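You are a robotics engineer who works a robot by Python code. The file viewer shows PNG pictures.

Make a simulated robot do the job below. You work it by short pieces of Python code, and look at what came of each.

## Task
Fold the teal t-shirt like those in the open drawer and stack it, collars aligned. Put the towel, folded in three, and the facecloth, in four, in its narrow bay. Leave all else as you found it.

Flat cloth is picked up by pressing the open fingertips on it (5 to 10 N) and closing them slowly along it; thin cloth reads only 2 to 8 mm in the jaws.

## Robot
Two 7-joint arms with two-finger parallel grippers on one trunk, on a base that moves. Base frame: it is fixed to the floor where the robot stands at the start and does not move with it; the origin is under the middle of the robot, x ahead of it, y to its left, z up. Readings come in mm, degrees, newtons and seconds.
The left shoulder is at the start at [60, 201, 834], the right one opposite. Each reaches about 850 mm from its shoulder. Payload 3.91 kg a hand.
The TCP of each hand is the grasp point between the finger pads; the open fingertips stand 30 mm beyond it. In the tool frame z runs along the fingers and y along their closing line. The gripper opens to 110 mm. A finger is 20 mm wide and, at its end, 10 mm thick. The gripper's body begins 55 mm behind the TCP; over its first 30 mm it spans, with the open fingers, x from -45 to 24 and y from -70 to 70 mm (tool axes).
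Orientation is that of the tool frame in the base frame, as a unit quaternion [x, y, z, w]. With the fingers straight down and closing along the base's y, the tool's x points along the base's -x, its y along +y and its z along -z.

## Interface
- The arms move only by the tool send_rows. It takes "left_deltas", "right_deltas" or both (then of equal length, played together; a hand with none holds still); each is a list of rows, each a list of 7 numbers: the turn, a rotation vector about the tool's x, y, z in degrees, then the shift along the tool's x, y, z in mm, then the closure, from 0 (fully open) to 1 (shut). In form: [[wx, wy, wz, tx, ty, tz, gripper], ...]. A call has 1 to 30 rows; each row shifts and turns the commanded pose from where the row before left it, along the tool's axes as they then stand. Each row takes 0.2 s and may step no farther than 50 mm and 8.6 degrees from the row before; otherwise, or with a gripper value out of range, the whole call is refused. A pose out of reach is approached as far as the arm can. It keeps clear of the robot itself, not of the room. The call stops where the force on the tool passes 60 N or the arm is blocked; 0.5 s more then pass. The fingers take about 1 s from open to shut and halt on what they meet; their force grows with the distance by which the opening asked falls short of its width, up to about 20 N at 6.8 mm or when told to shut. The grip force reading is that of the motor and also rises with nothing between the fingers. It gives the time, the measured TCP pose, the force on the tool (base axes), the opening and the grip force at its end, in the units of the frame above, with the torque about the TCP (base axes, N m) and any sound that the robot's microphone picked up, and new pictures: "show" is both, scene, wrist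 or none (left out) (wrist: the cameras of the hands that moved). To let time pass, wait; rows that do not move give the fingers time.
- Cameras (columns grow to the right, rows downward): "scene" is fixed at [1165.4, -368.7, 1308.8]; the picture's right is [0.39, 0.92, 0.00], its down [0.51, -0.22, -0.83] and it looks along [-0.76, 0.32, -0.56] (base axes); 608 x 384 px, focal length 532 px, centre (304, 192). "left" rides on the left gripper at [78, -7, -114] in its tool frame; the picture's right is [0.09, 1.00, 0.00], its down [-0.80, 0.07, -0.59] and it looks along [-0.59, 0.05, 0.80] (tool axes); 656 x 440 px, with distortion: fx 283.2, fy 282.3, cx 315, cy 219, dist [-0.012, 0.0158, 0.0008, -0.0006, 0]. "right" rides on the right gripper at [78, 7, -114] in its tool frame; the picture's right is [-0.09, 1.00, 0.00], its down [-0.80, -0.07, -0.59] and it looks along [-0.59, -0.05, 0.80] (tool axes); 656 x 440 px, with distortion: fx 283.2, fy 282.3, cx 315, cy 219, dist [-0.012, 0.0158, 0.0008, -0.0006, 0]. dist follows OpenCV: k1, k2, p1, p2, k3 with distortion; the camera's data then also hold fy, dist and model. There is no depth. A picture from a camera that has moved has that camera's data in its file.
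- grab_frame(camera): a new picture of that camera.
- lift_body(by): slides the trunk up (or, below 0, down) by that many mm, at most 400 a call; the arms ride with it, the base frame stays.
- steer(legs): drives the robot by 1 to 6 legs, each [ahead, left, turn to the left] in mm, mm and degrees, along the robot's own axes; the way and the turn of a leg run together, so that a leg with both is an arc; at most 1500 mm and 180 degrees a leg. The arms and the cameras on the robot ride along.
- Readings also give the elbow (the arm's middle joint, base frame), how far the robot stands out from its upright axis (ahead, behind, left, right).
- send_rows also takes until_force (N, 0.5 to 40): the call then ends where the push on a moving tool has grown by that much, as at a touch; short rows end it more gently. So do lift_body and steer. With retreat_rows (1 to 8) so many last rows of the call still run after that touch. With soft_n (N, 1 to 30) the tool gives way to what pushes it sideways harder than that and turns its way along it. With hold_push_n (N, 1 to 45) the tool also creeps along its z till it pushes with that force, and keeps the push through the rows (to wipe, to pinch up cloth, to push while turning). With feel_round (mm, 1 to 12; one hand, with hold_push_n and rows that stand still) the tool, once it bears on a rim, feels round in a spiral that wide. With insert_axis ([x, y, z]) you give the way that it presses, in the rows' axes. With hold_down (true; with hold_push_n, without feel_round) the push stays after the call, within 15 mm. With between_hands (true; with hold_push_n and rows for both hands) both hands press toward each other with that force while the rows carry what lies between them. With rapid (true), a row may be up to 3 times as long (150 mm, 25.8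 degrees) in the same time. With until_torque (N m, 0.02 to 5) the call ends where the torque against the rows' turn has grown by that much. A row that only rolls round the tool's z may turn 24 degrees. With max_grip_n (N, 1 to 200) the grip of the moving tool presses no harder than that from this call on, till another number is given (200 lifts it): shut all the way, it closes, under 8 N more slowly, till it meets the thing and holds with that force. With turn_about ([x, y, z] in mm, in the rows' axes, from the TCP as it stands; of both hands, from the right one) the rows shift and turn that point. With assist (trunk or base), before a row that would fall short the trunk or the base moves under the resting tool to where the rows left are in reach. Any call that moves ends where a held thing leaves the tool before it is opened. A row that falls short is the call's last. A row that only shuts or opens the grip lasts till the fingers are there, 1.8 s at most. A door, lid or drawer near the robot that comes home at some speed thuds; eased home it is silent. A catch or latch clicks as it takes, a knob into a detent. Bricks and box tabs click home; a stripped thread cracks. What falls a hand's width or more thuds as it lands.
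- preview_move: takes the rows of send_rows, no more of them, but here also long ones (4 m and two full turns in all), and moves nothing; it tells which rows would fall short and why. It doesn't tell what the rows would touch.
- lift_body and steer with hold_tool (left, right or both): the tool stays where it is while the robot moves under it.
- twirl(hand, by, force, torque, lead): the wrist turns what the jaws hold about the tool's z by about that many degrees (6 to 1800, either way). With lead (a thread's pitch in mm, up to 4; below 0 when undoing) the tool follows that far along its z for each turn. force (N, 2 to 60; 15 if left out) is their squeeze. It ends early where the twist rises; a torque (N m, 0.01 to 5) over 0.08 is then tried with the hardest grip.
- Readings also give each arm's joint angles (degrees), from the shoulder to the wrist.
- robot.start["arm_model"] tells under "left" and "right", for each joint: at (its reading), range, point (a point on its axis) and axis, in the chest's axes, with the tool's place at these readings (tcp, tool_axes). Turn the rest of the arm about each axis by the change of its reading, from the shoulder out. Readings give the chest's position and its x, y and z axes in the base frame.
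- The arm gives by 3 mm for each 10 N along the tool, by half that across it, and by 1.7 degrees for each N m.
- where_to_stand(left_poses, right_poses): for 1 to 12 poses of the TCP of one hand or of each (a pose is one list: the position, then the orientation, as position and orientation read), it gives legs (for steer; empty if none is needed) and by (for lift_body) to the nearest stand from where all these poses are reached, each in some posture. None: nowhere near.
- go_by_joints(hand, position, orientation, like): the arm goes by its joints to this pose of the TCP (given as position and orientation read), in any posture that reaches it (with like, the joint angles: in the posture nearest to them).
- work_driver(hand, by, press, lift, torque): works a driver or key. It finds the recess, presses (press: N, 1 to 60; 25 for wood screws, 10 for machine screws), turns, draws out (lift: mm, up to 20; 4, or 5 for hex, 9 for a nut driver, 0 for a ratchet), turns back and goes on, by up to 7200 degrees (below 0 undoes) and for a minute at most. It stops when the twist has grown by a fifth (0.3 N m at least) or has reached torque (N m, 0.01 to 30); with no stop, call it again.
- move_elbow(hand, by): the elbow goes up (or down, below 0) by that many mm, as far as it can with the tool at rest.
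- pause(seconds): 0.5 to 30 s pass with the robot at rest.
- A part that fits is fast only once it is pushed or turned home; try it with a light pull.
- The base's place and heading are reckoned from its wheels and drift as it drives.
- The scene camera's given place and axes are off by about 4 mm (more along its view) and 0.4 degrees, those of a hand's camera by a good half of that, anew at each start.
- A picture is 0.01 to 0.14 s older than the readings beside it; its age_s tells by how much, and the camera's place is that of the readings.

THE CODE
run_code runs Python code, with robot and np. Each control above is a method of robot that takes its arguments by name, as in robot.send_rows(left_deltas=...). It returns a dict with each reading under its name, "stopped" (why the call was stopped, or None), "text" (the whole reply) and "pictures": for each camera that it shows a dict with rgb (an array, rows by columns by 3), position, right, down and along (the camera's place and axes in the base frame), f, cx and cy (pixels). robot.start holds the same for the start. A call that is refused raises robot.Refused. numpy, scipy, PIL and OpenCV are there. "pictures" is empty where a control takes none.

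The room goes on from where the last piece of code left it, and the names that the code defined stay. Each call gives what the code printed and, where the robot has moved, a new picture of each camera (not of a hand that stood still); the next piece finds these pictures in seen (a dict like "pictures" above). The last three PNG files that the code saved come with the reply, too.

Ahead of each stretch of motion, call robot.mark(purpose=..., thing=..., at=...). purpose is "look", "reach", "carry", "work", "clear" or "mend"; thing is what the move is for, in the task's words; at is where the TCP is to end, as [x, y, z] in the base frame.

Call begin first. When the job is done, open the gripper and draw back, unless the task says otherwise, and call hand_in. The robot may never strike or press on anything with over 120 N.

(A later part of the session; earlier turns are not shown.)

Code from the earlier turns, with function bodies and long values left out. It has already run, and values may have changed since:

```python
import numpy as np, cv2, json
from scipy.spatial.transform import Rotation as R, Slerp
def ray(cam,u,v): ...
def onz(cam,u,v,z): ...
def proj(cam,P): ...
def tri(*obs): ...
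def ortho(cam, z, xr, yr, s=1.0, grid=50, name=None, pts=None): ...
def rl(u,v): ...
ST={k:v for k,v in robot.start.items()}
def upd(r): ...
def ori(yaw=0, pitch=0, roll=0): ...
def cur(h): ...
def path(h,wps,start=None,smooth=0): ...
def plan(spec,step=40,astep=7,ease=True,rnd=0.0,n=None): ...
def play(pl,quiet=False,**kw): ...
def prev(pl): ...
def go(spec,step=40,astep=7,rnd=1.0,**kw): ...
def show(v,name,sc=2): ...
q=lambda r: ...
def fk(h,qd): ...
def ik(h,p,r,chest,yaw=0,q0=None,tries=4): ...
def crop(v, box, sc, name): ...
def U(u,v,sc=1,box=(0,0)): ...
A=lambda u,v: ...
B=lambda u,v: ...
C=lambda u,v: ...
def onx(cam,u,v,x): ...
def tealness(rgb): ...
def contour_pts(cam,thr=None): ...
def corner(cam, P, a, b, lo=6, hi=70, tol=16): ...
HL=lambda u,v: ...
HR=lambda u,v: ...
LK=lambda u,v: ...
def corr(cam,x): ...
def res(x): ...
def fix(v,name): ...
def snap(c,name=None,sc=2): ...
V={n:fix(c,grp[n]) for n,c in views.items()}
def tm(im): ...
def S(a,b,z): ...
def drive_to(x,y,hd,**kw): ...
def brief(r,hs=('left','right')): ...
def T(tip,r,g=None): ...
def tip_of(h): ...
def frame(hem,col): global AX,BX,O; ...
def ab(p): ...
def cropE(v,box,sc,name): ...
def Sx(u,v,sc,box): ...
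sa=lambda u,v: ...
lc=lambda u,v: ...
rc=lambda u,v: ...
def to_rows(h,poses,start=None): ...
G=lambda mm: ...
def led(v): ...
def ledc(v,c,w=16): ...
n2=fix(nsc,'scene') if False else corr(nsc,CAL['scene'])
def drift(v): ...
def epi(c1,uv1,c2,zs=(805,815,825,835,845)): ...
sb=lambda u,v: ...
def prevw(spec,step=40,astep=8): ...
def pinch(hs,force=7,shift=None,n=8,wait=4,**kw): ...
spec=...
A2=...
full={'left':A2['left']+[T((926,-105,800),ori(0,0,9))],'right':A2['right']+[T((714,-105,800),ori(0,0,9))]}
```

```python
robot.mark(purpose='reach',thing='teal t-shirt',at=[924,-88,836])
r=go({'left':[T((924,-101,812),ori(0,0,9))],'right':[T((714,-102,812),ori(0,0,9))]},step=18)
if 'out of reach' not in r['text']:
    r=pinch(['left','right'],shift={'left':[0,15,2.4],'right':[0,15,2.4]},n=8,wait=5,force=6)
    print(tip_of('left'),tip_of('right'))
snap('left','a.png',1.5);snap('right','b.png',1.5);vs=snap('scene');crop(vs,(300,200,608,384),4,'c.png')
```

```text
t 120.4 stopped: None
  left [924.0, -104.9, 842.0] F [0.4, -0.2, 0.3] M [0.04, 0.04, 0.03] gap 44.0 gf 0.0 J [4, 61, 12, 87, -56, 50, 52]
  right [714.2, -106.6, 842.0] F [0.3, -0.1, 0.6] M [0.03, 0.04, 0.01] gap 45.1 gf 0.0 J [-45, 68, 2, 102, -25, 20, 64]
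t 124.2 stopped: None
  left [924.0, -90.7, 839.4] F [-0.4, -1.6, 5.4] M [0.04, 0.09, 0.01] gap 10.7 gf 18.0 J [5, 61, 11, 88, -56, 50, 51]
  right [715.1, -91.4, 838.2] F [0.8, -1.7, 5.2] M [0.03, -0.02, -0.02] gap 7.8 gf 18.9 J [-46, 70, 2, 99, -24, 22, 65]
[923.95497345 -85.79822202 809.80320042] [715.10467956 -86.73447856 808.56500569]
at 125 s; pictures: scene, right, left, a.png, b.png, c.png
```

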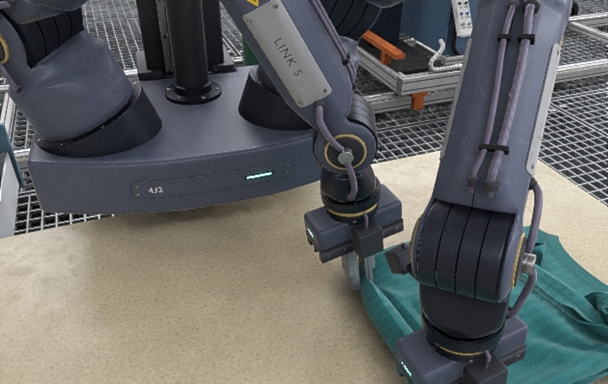

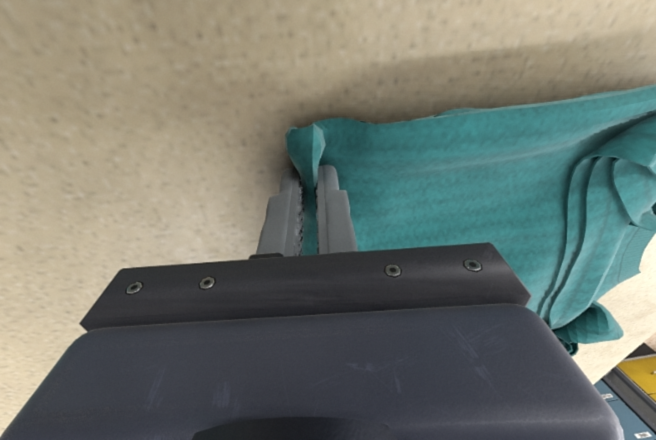

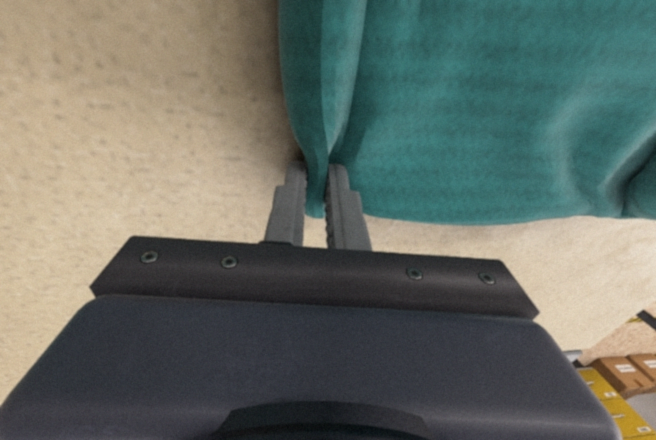

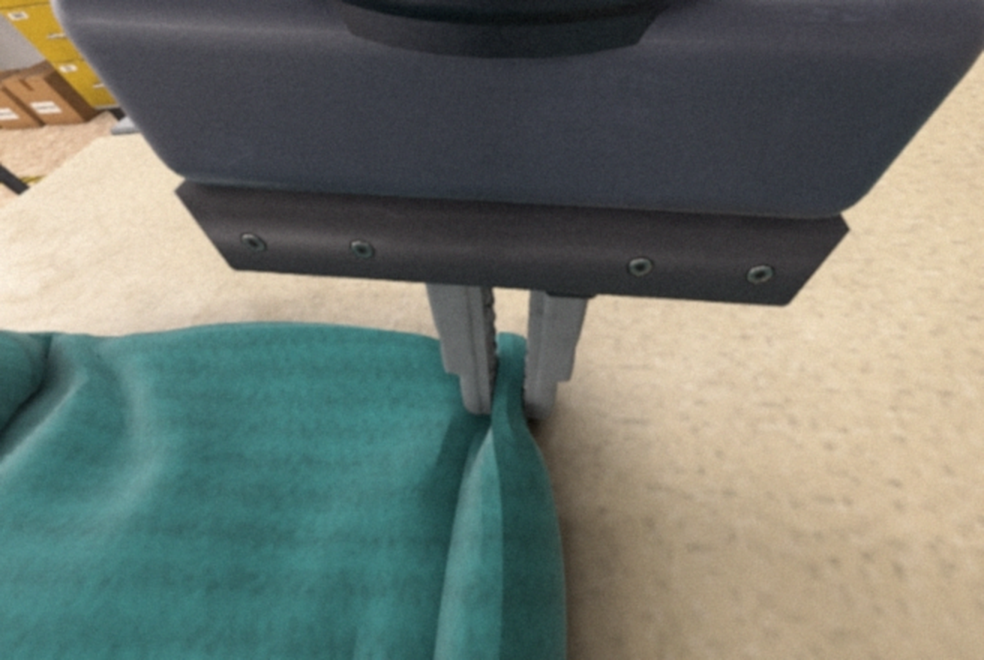

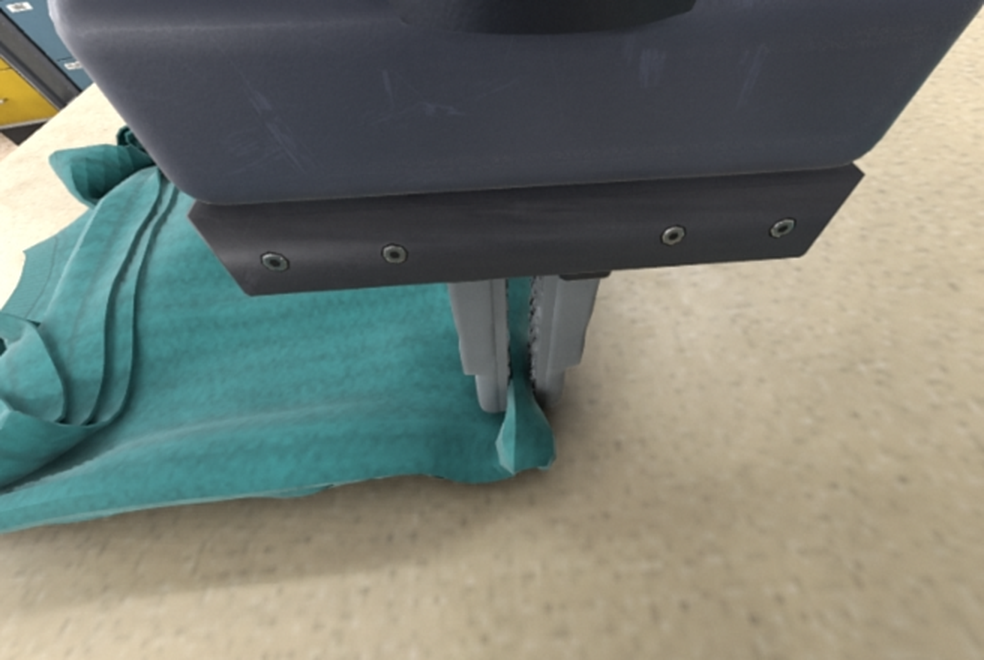

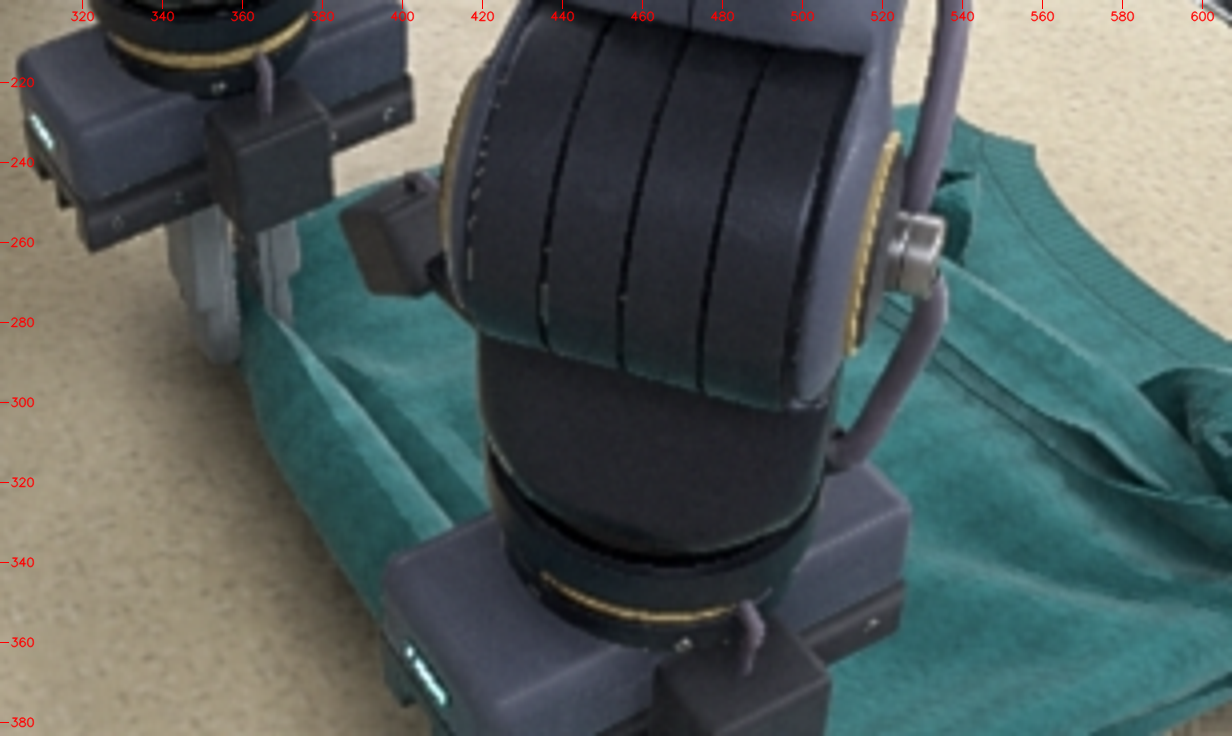

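```python
def pair(c,yaw,half,pitch=0,roll=0,g=None,dyaw=(0,0)):
    # left hand on the yawed +x side
    d=np.array([np.cos(np.radians(yaw)),np.sin(np.radians(yaw)),0])*half
    return T(np.array(c)+d,ori(yaw+dyaw[0],pitch,roll),g),T(np.array(c)-d,ori(yaw+dyaw[1],pitch,roll),g)
def pspec(L): return {'left':[a for a,b in L],'right':[b for a,b in L]}
HW=104.5
sp1=pspec([pair((819.5,-76,850),0,HW,0,9),pair((819.5,15,1070),0,HW,0,3),pair((822,0,1170),8,HW,0,0)])
sp2=pspec([pair((835,-60,1185),25,HW),pair((860,-160,1185),50,HW,0,-5),pair((880,-275,1185),74,HW,0,-10)])
if prevw({h:sp1[h]+sp2[h] for h in sp1}):
    robot.mark(purpose='carry',thing='teal t-shirt',at=list(map(float,sp2['left'][-1][0])))
    r=go(sp1,step=28,astep=5,rnd=1.3)
    vs=snap('scene','a.png')
```

```text
every row is in reach
t 131.8 stopped: None
  left [924.0, 17.5, 1197.0] F [0.0, -0.5, -1.1] M [0.07, 0.05, -0.01] gap 9.2 gf 15.0 J [15, 24, 25, 70, -30, 90, 24]
  right [717.7, -12.2, 1198.4] F [0.6, 0.0, -0.8] M [0.03, 0.05, -0.03] gap 7.4 gf 18.1 J [-60, 52, 10, 56, -16, 91, 56]
at 132 s; pictures: scene, right, left, a.png
```

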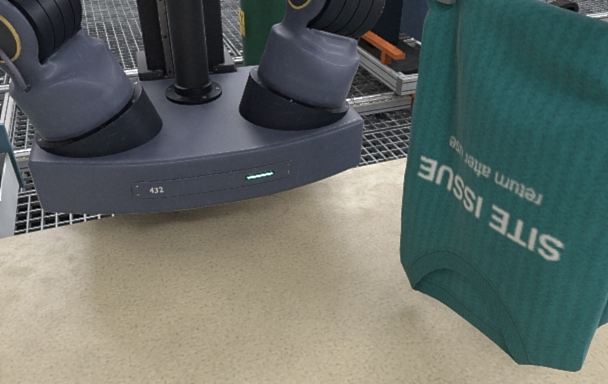

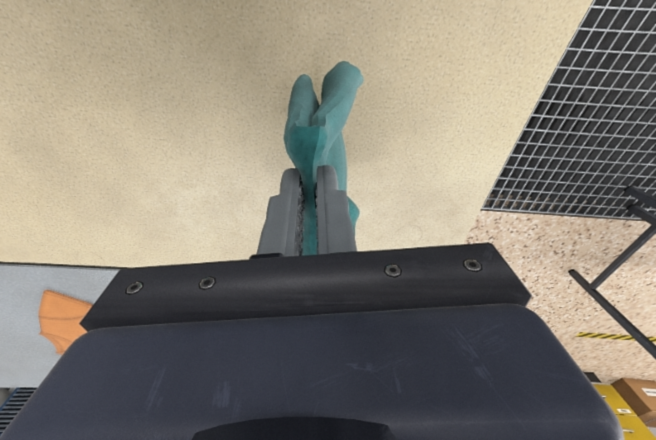

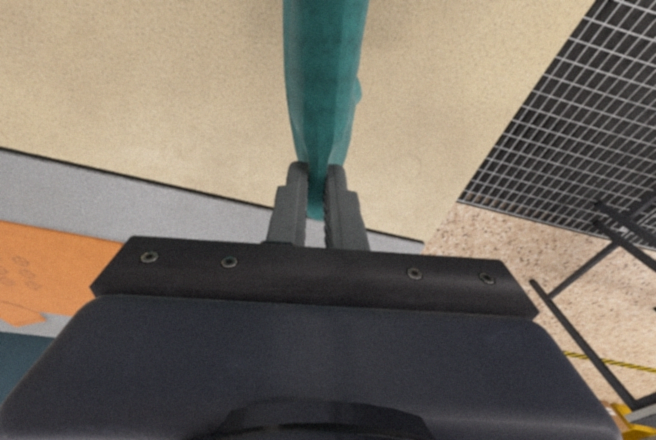

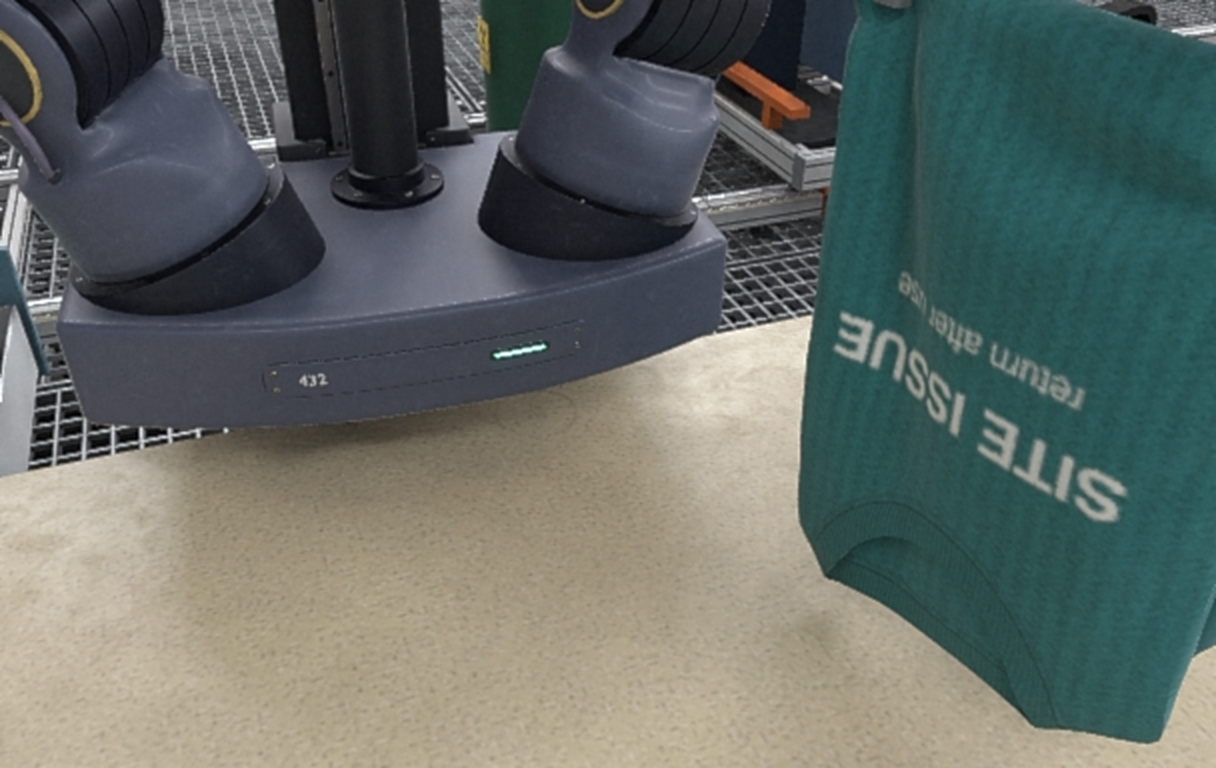

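```python
def onplane(cam,u,v,p0,n):
    o,d=ray(cam,u,v);return o+d*((np.array(p0)-o)@n)/(d@n)
tl,tr_=tip_of('left'),tip_of('right');c=(tl+tr_)/2;e=(tl-tr_)/np.linalg.norm(tl-tr_);nrm=np.array([e[1],-e[0],0])
for off in (0,15):
  for nm,uv in {'colN':(413,288.3),'colF':(520,363),'shN':(400,263),'shF':(579,370.5)}.items():
    P=onplane(vs,*uv,c+nrm*off,nrm);print(off,nm,round((P-c)@e,1),round(P[2]-c[2],1))
robot.mark(purpose='carry',thing='teal t-shirt',at=[200,-720,1215])
r=go(sp2,step=30,astep=5,rnd=1)
vs=snap('scene','a.png',1.5)
```

```text
0 colN -88.1 -387.5
0 colF 87.1 -356.3
0 shN -120.0 -365.0
0 shF 144.5 -304.9
15 colN -74.5 -368.4
15 colF 94.4 -338.4
15 shN -105.2 -346.8
15 shF 149.7 -288.8
t 136.0 stopped: None
  left [903.7, -173.8, 1214.9] F [0.2, -0.5, -0.9] M [0.03, 0.05, -0.01] gap 8.5 gf 13.6 J [-14, 26, 16, 76, -28, 80, 113]
  right [846.0, -374.2, 1214.5] F [0.2, 0.3, -0.7] M [0.02, 0.04, -0.05] gap 7.0 gf 16.5 J [-16, 21, 16, 84, -30, 80, -45]
at 136 s; pictures: scene, right, left, a.png
```

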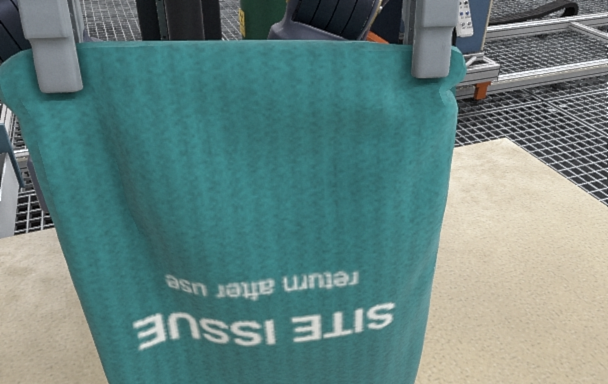

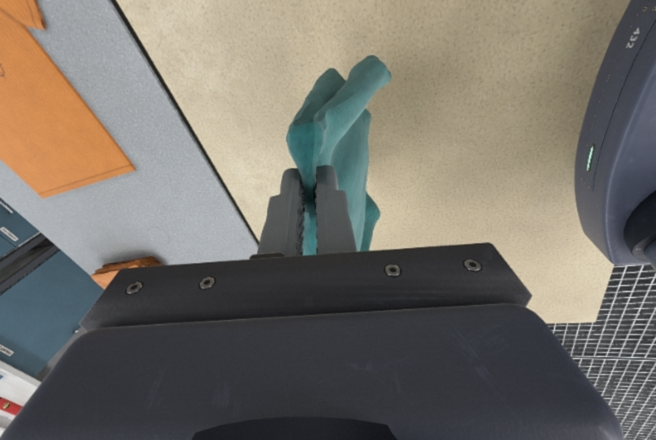

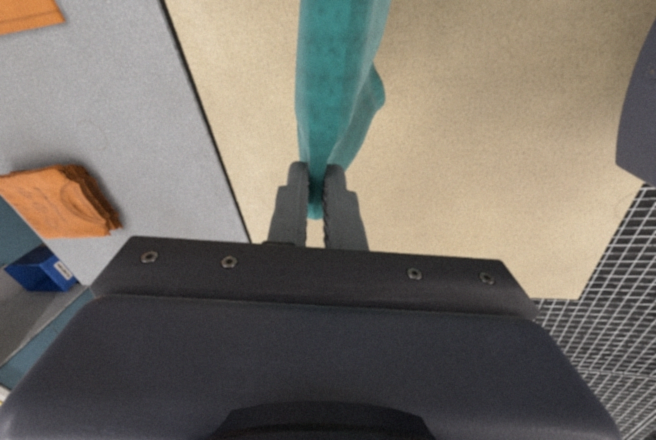

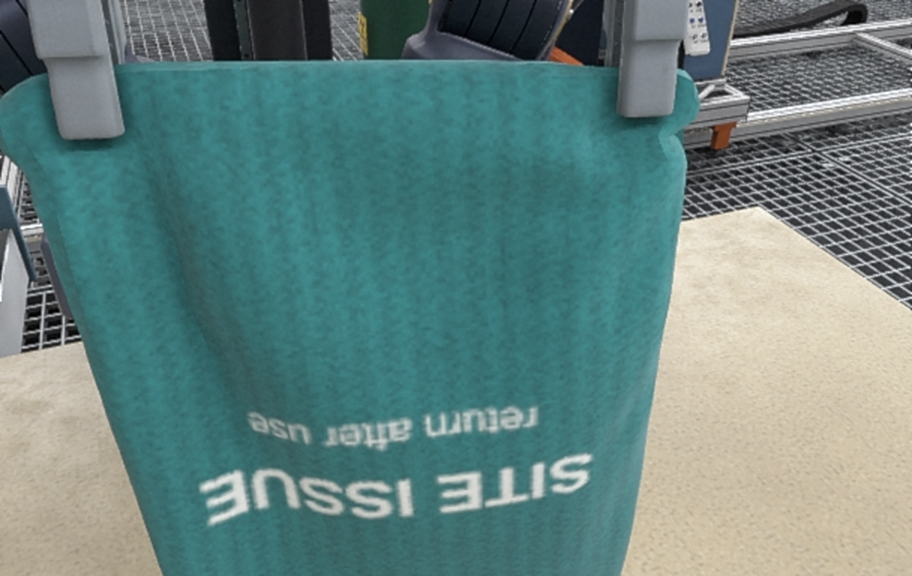

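```python
def legs_to(pts):
    bx,by,bh=ST['robot x, y, heading'];L=[]
    for x,y,hd in pts:
        d=R.from_euler('z',-bh,degrees=True).apply([x-bx,y-by,0]);th=np.radians(hd-bh)
        if abs(th)>1e-4:
            M=np.array([[np.sin(th),-(1-np.cos(th))],[1-np.cos(th),np.sin(th)]])/th;d[:2]=np.linalg.solve(M,d[:2])
        L.append([float(d[0]),float(d[1]),float(hd-bh)]);bx,by,bh=x,y,hd
    return L
def drive(pts,**kw):
    r=upd(robot.steer(legs=legs_to(pts),**kw));print('base',r['robot x, y, heading']);brief(r);return r
robot.mark(purpose='carry',thing='teal t-shirt',at=[235,-680,1215])
r=drive([(-200,-310,-3),(-275,-785,0)])
vl=snap('left','a.png');vr=snap('right','b.png')
```

```text
base [-266.1, -787.4, 0.5]
t 142.0 stopped: None
  left [240.6, -680.1, 1214.3] F [0.3, -0.4, -1.0] M [0.02, 0.03, -0.02] gap 8.5 gf 13.4 J [-14, 26, 16, 76, -28, 80, 113]
  right [206.6, -886.6, 1214.4] F [0.0, 0.4, -0.9] M [0.02, 0.0, -0.05] gap 7.0 gf 17.5 J [-16, 21, 16, 84, -30, 80, -45]
at 143 s; pictures: scene, right, left, a.png, b.png
```

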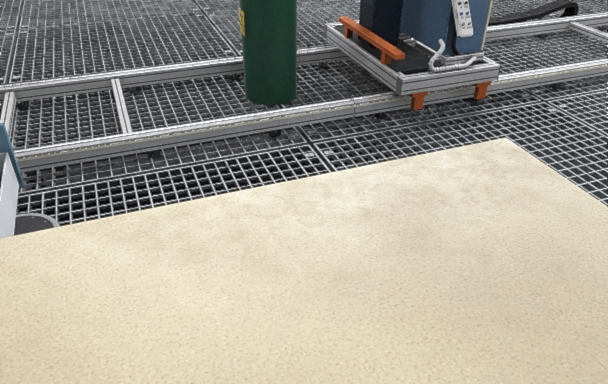

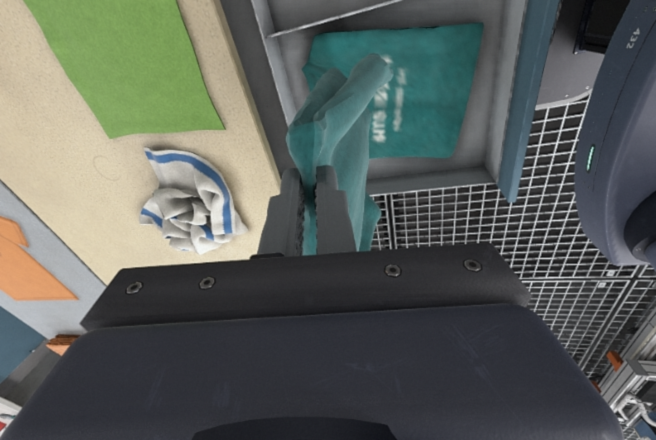

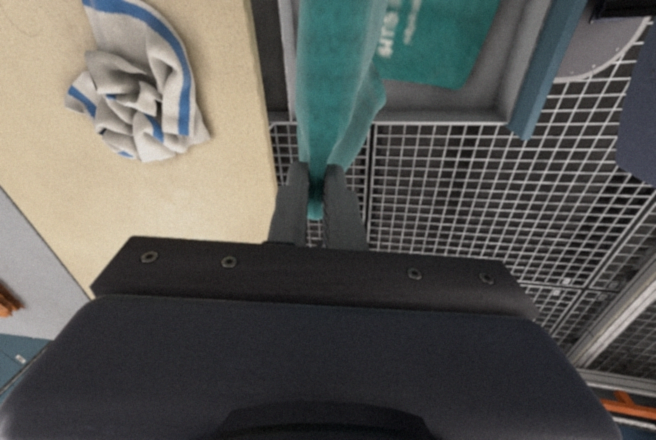

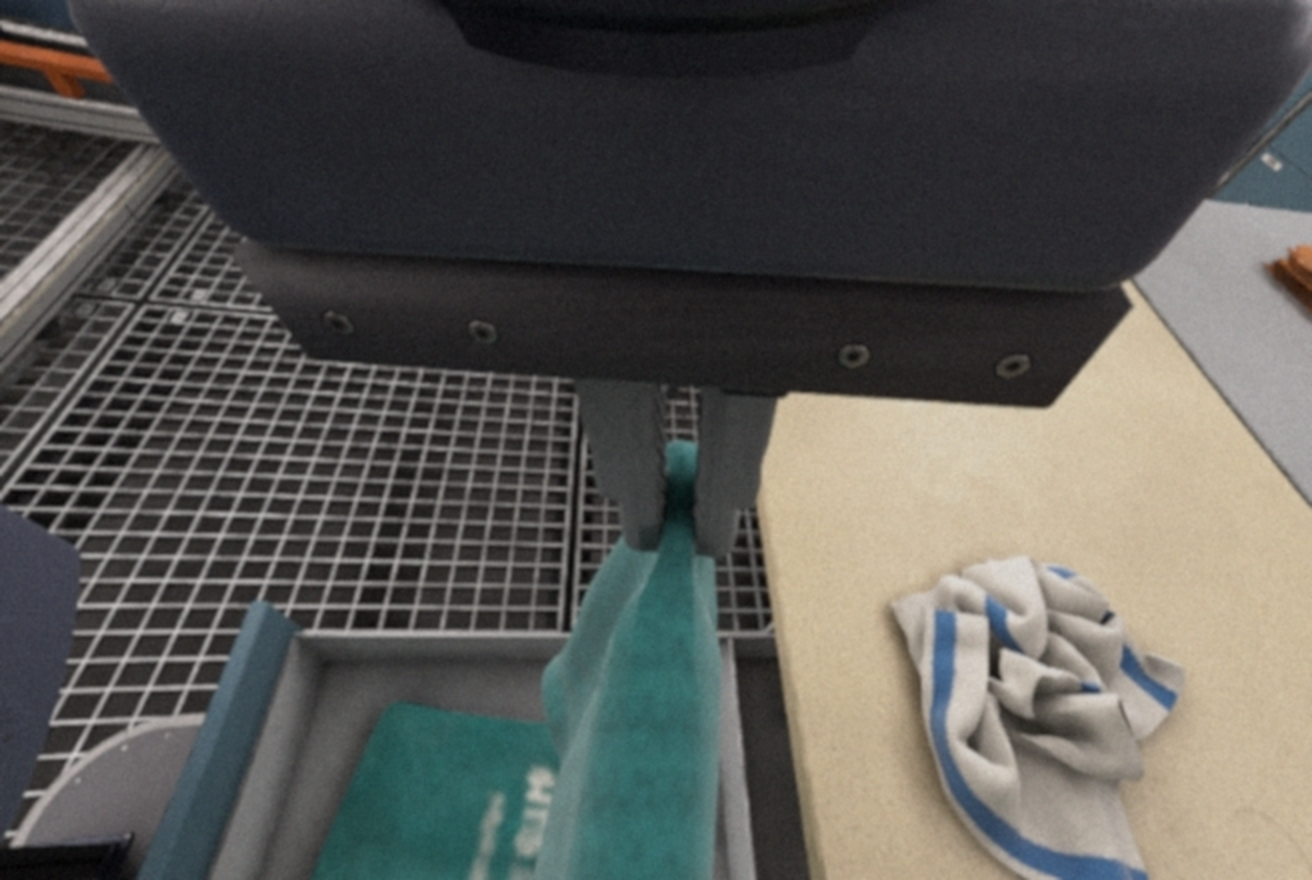

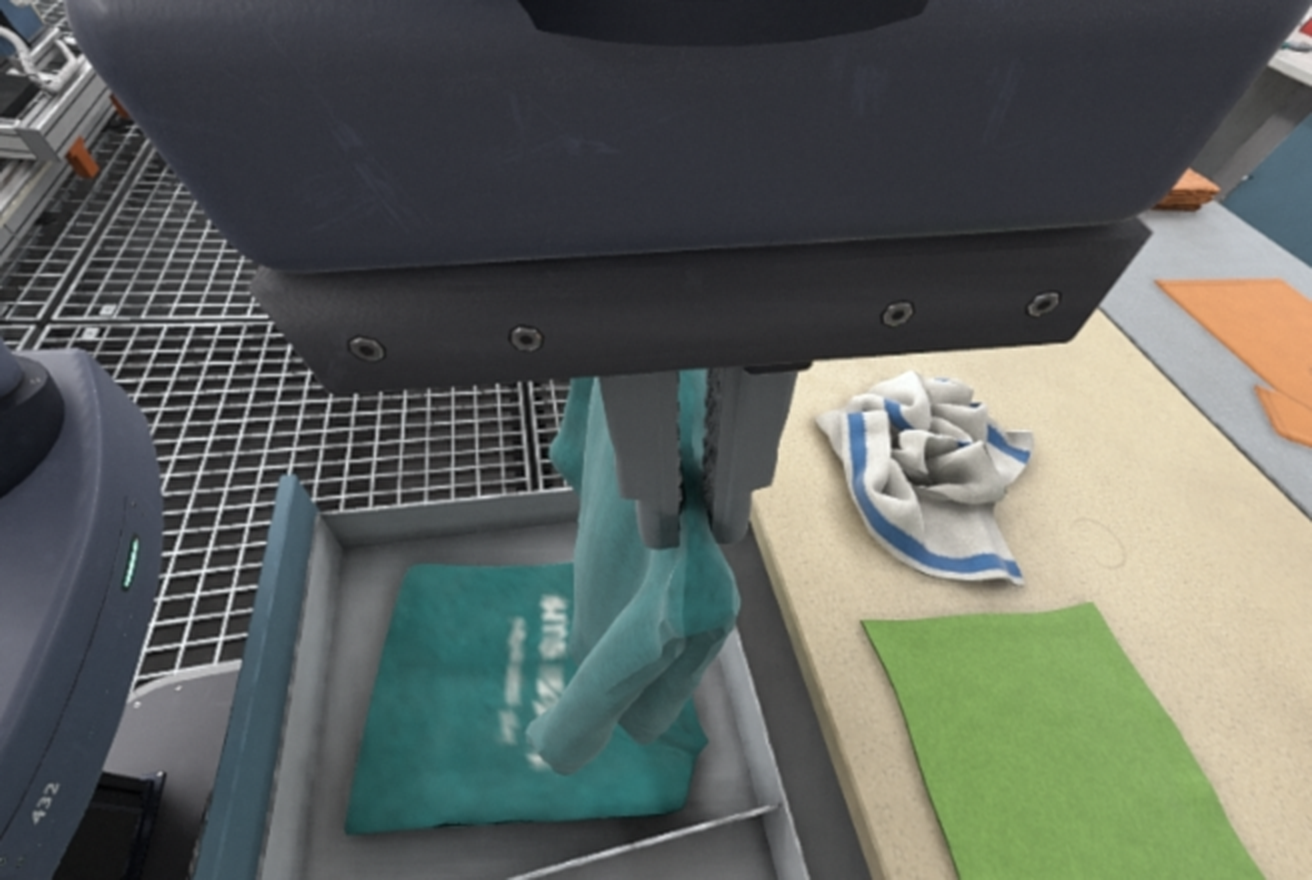

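```python
V['R3']=vr;V['L3']=vl
R2u=lambda u,v:(vr,*U(u,v,2));L2u=lambda u,v:(vl,*U(u,v,2))
print('stack fold-left',tri(R2u(408,566),L2u(393,706)))
print('drawer FL rim',tri(R2u(320,515),L2u(298,632)))
print('panel top L',tri(R2u(290,476),L2u(262,602)))
print('floor FL',tri(R2u(343,547),L2u(322,668)))
print('towel corner',tri(R2u(817,413),L2u(892,603)))
for nm,uv in {'foldL':(408,566),'foldR':(346,832),'shR':(686,806),'colR':(709,741)}.items(): print(nm,onz(vr,*U(*uv,2),645).round(1))
print('divider back',onz(vr,*U(778,806,2),697).round(1))
print('g1',onz(vr,*U(862,620,2),802).round(1),'g2',onz(vr,*U(1095,602,2),802).round(1))
ortho(vr,645,(-150,480),(-1050,-500),s=1.6,grid=50,name='a.png');
```

```text
stack fold-left (array([  34.4, -623.2,  642.9]), [3.2, 3.2])
drawer FL rim (array([ -60.3, -554.1,  674.7]), [0.6, 0.6])
panel top L (array([ -66.2, -549.2,  752.8]), [0.1, 0.1])
floor FL (array([ -42.6, -581.7,  638.6]), [0.4, 0.4])
towel corner (array([ 534.7, -583.4,  818.4]), [1.8, 1.8])
foldL [  31.6 -623.1  645. ]
foldR [ -16.7 -883.5  645. ]
shR [ 299.  -941.8  645. ]
colR [ 339.8 -889.5  645. ]
divider back [ 377.3 -965.4  697. ]
g1 [ 484.8 -836.8  802. ] g2 [ 769.  -872.4  802. ]
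at 143 s; pictures: a.png
```

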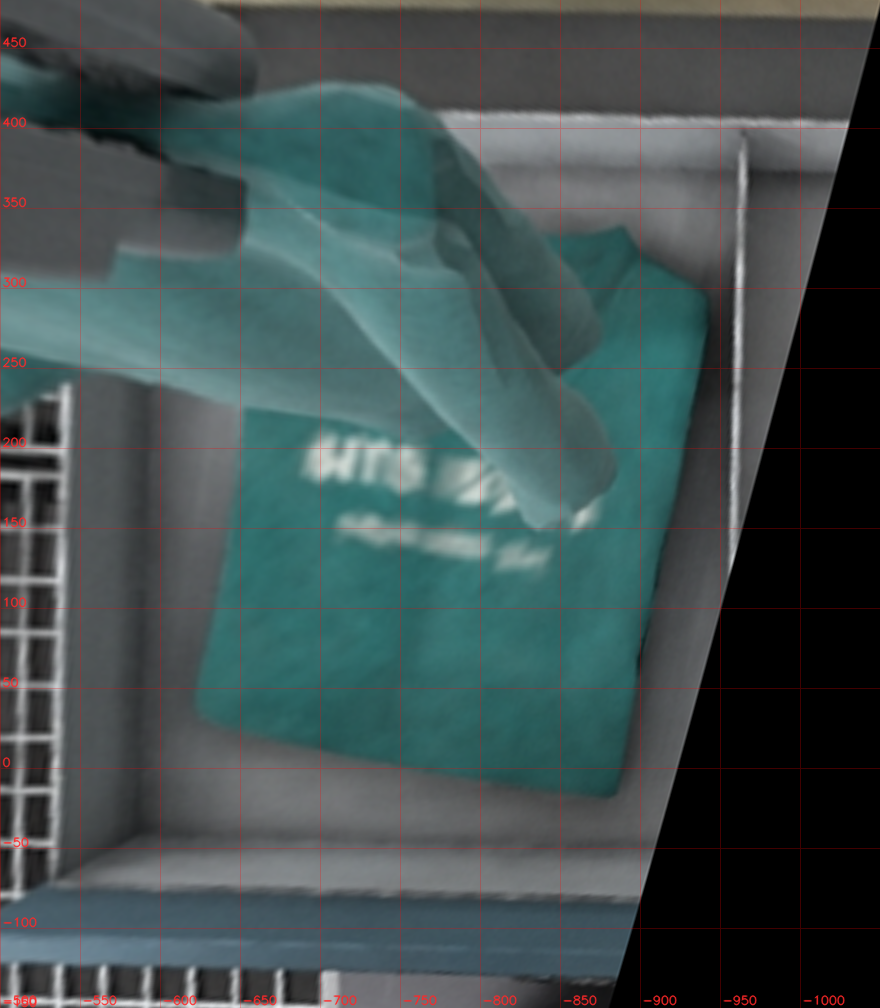

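```python
for z in range(790,860,10):
    a_=onz(vs,413,288.3,z);b_=onz(vs,520,363,z);print(round(c[2]-z),round(np.linalg.norm(a_-b_)),((a_+b_)/2-c)[:2]@e[:2],((a_+b_)/2-c)@nrm)
SC=np.array([351,-814.]);SU=np.array([.9845,-.175]);SYAW=79.9
def SP(u,z,roll,g=None,v=0): return pair((*(SC+u*SU+v*np.array([.175,.9845])),z),SYAW,HW,0,roll,g)
hover=pspec([SP(-25,1110,-12),SP(-3,1030,-14)])
lay=pspec([SP(-20,975,-14),SP(-130,865,-12),SP(-300,700,8),SP(-325,680,18)])
prevw({h:hover[h]+lay[h] for h in hover})
```

```text
378 162 -3.9159479029062925 -5.131244482160648
368 158 1.779665164480523 3.0100220959696933
358 155 7.475278231867347 11.151288674099979
348 152 13.17089129925428 19.292555252230304
338 149 18.8665043666411 27.433821830360618
328 146 24.562117434027805 35.57508840849091
318 143 30.257730501414628 43.716354986621226
every row is in reach
at 144 s; pictures: scene
```

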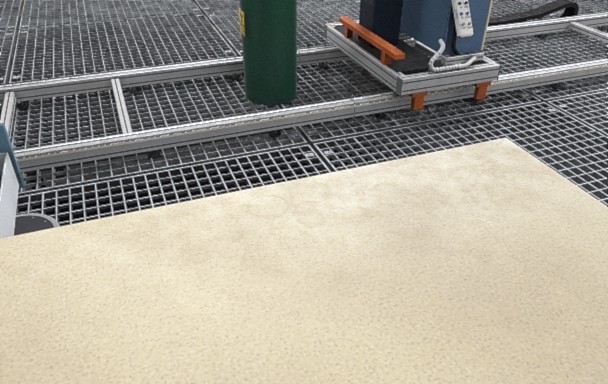

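```python
hover=pspec([SP(-40,1120,-12,v=-3),SP(-5,1035,-14,v=-3)])
robot.mark(purpose='carry',thing='teal t-shirt',at=list(map(float,hover['left'][-1][0])))
r=go(hover,step=22,astep=5,rnd=1.5)
vl=snap('left','a.png');vr=snap('right','b.png')
ortho(vr,660,(100,520),(-1050,-550),s=2,grid=50,name='c.png');
```

```text
t 146.2 stopped: None
  left [356.8, -713.4, 1064.1] F [0.2, -0.5, -0.7] M [0.01, 0.04, -0.02] gap 8.5 gf 13.1 J [-11, 50, 13, 66, -35, 62, 112]
  right [320.2, -919.3, 1063.9] F [0.2, 0.3, -0.8] M [0.03, 0.04, -0.04] gap 7.0 gf 17.7 J [-8, 40, 10, 80, -38, 58, -48]
at 147 s; pictures: scene, right, left, a.png, b.png, c.png
```

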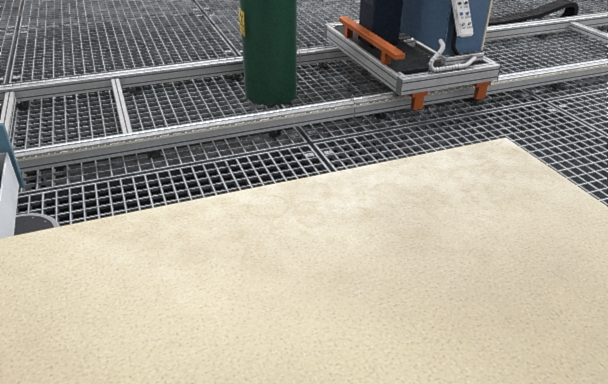

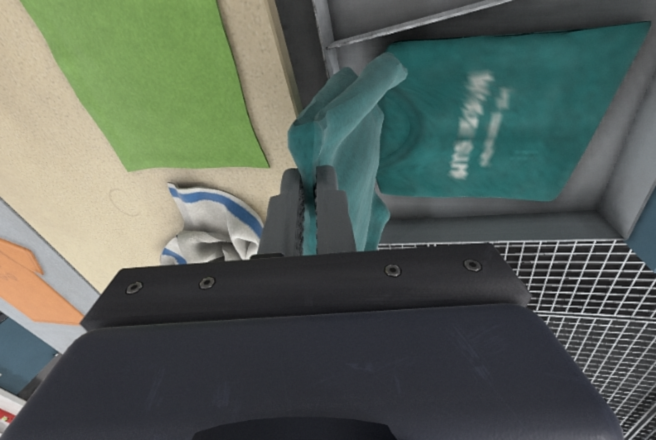

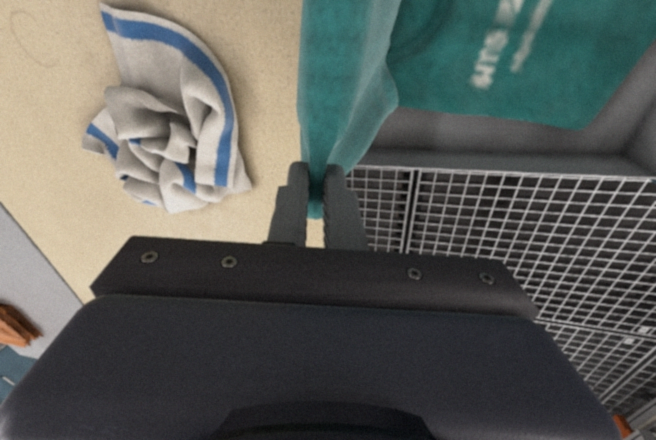

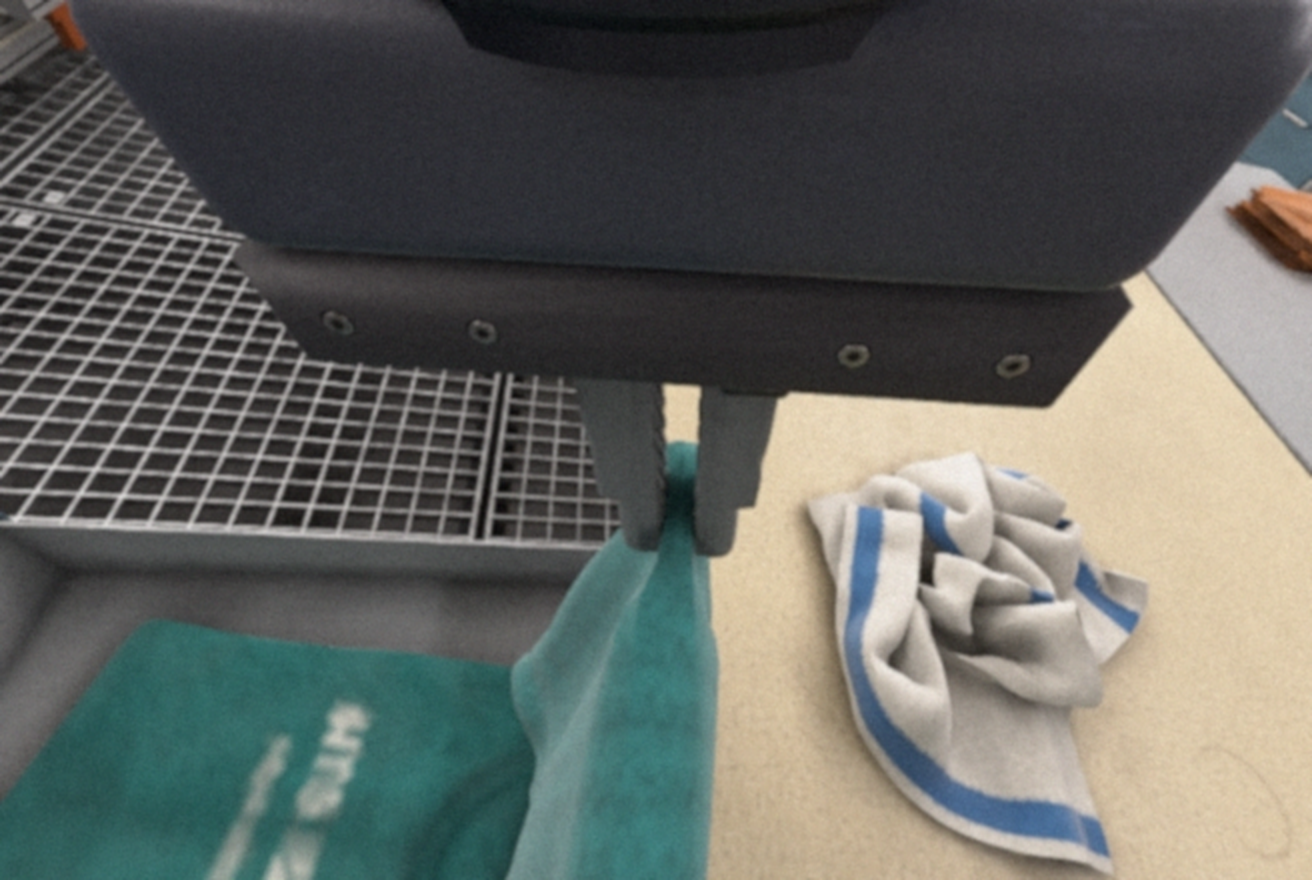

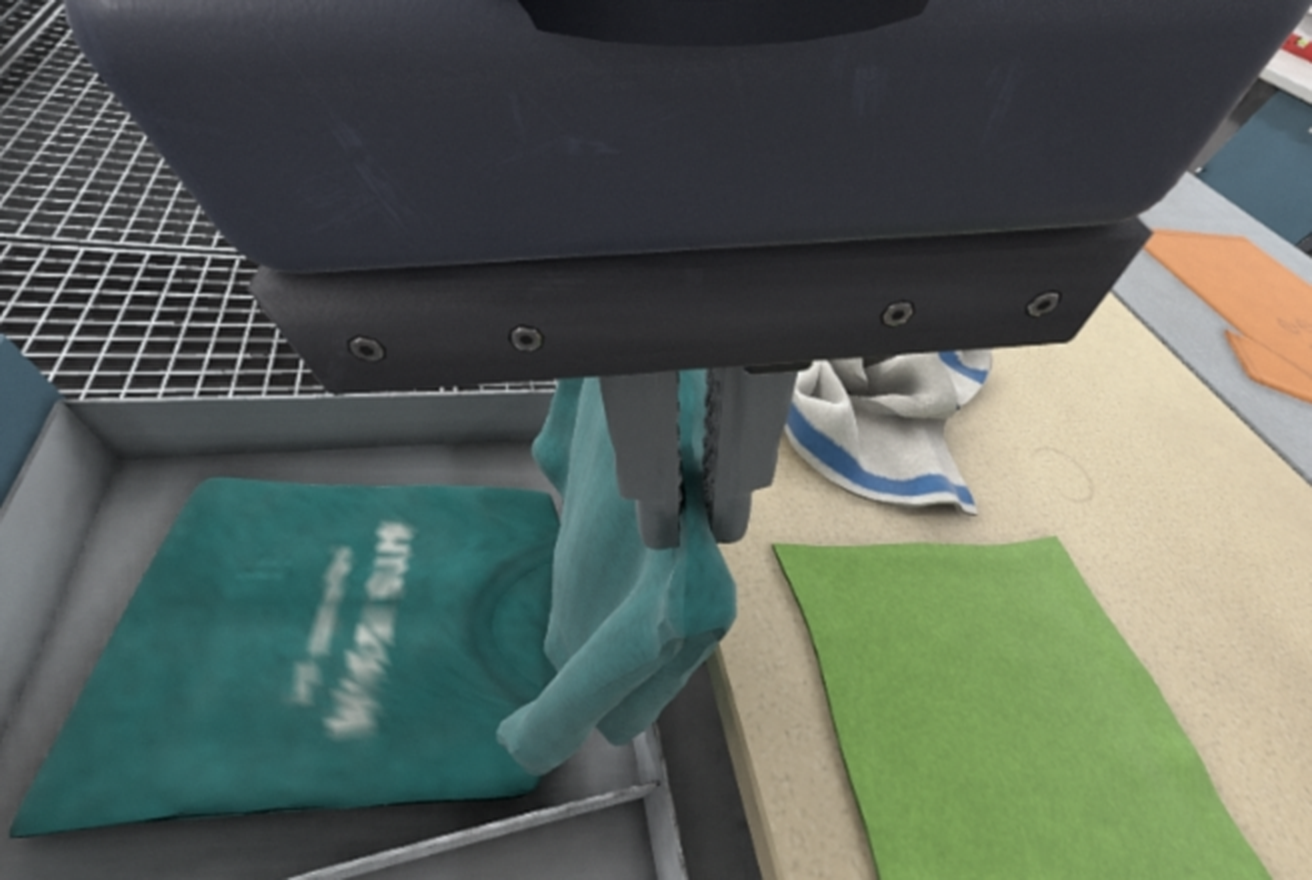

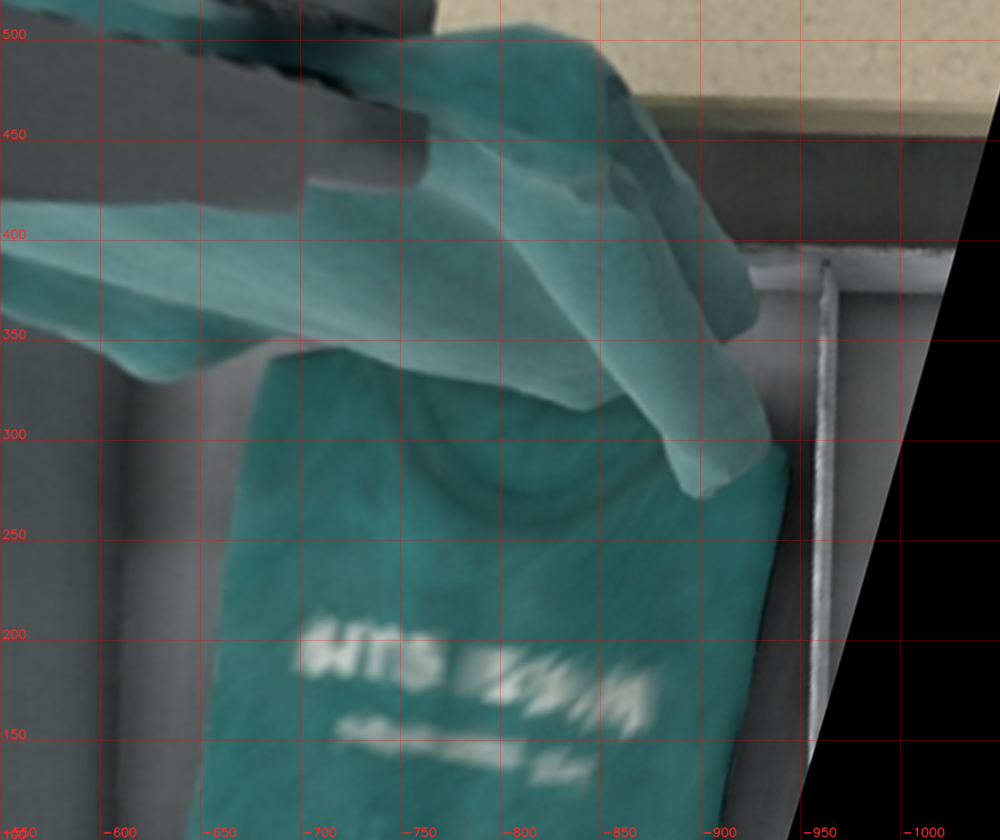

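```python
lay=pspec([SP(-24,1002,-14,v=-3),SP(-165,858,-14,v=-3)])
robot.mark(purpose='carry',thing='teal t-shirt',at=list(map(float,lay['left'][-1][0])))
r=go(lay,step=32,astep=5,rnd=.6)
vl=snap('left','a.png');vr=snap('right','b.png')
ortho(vr,665,(100,520),(-1050,-550),s=2,grid=50,name='c.png',pts=[(340,-889),(363,-740),(299,-942),(342,-675)]);
```

```text
t 149.7 stopped: None
  left [200.2, -683.1, 886.0] F [0.0, -0.5, -0.5] M [0.01, 0.02, -0.02] gap 8.5 gf 13.3 J [-19, 49, -9, 111, -54, 17, 142]
  right [162.1, -889.3, 887.3] F [0.3, 0.3, -0.4] M [0.03, 0.05, -0.04] gap 7.0 gf 17.3 J [-26, 48, -14, 118, -64, 17, -2]
at 150 s; pictures: scene, right, left, a.png, b.png, c.png
```

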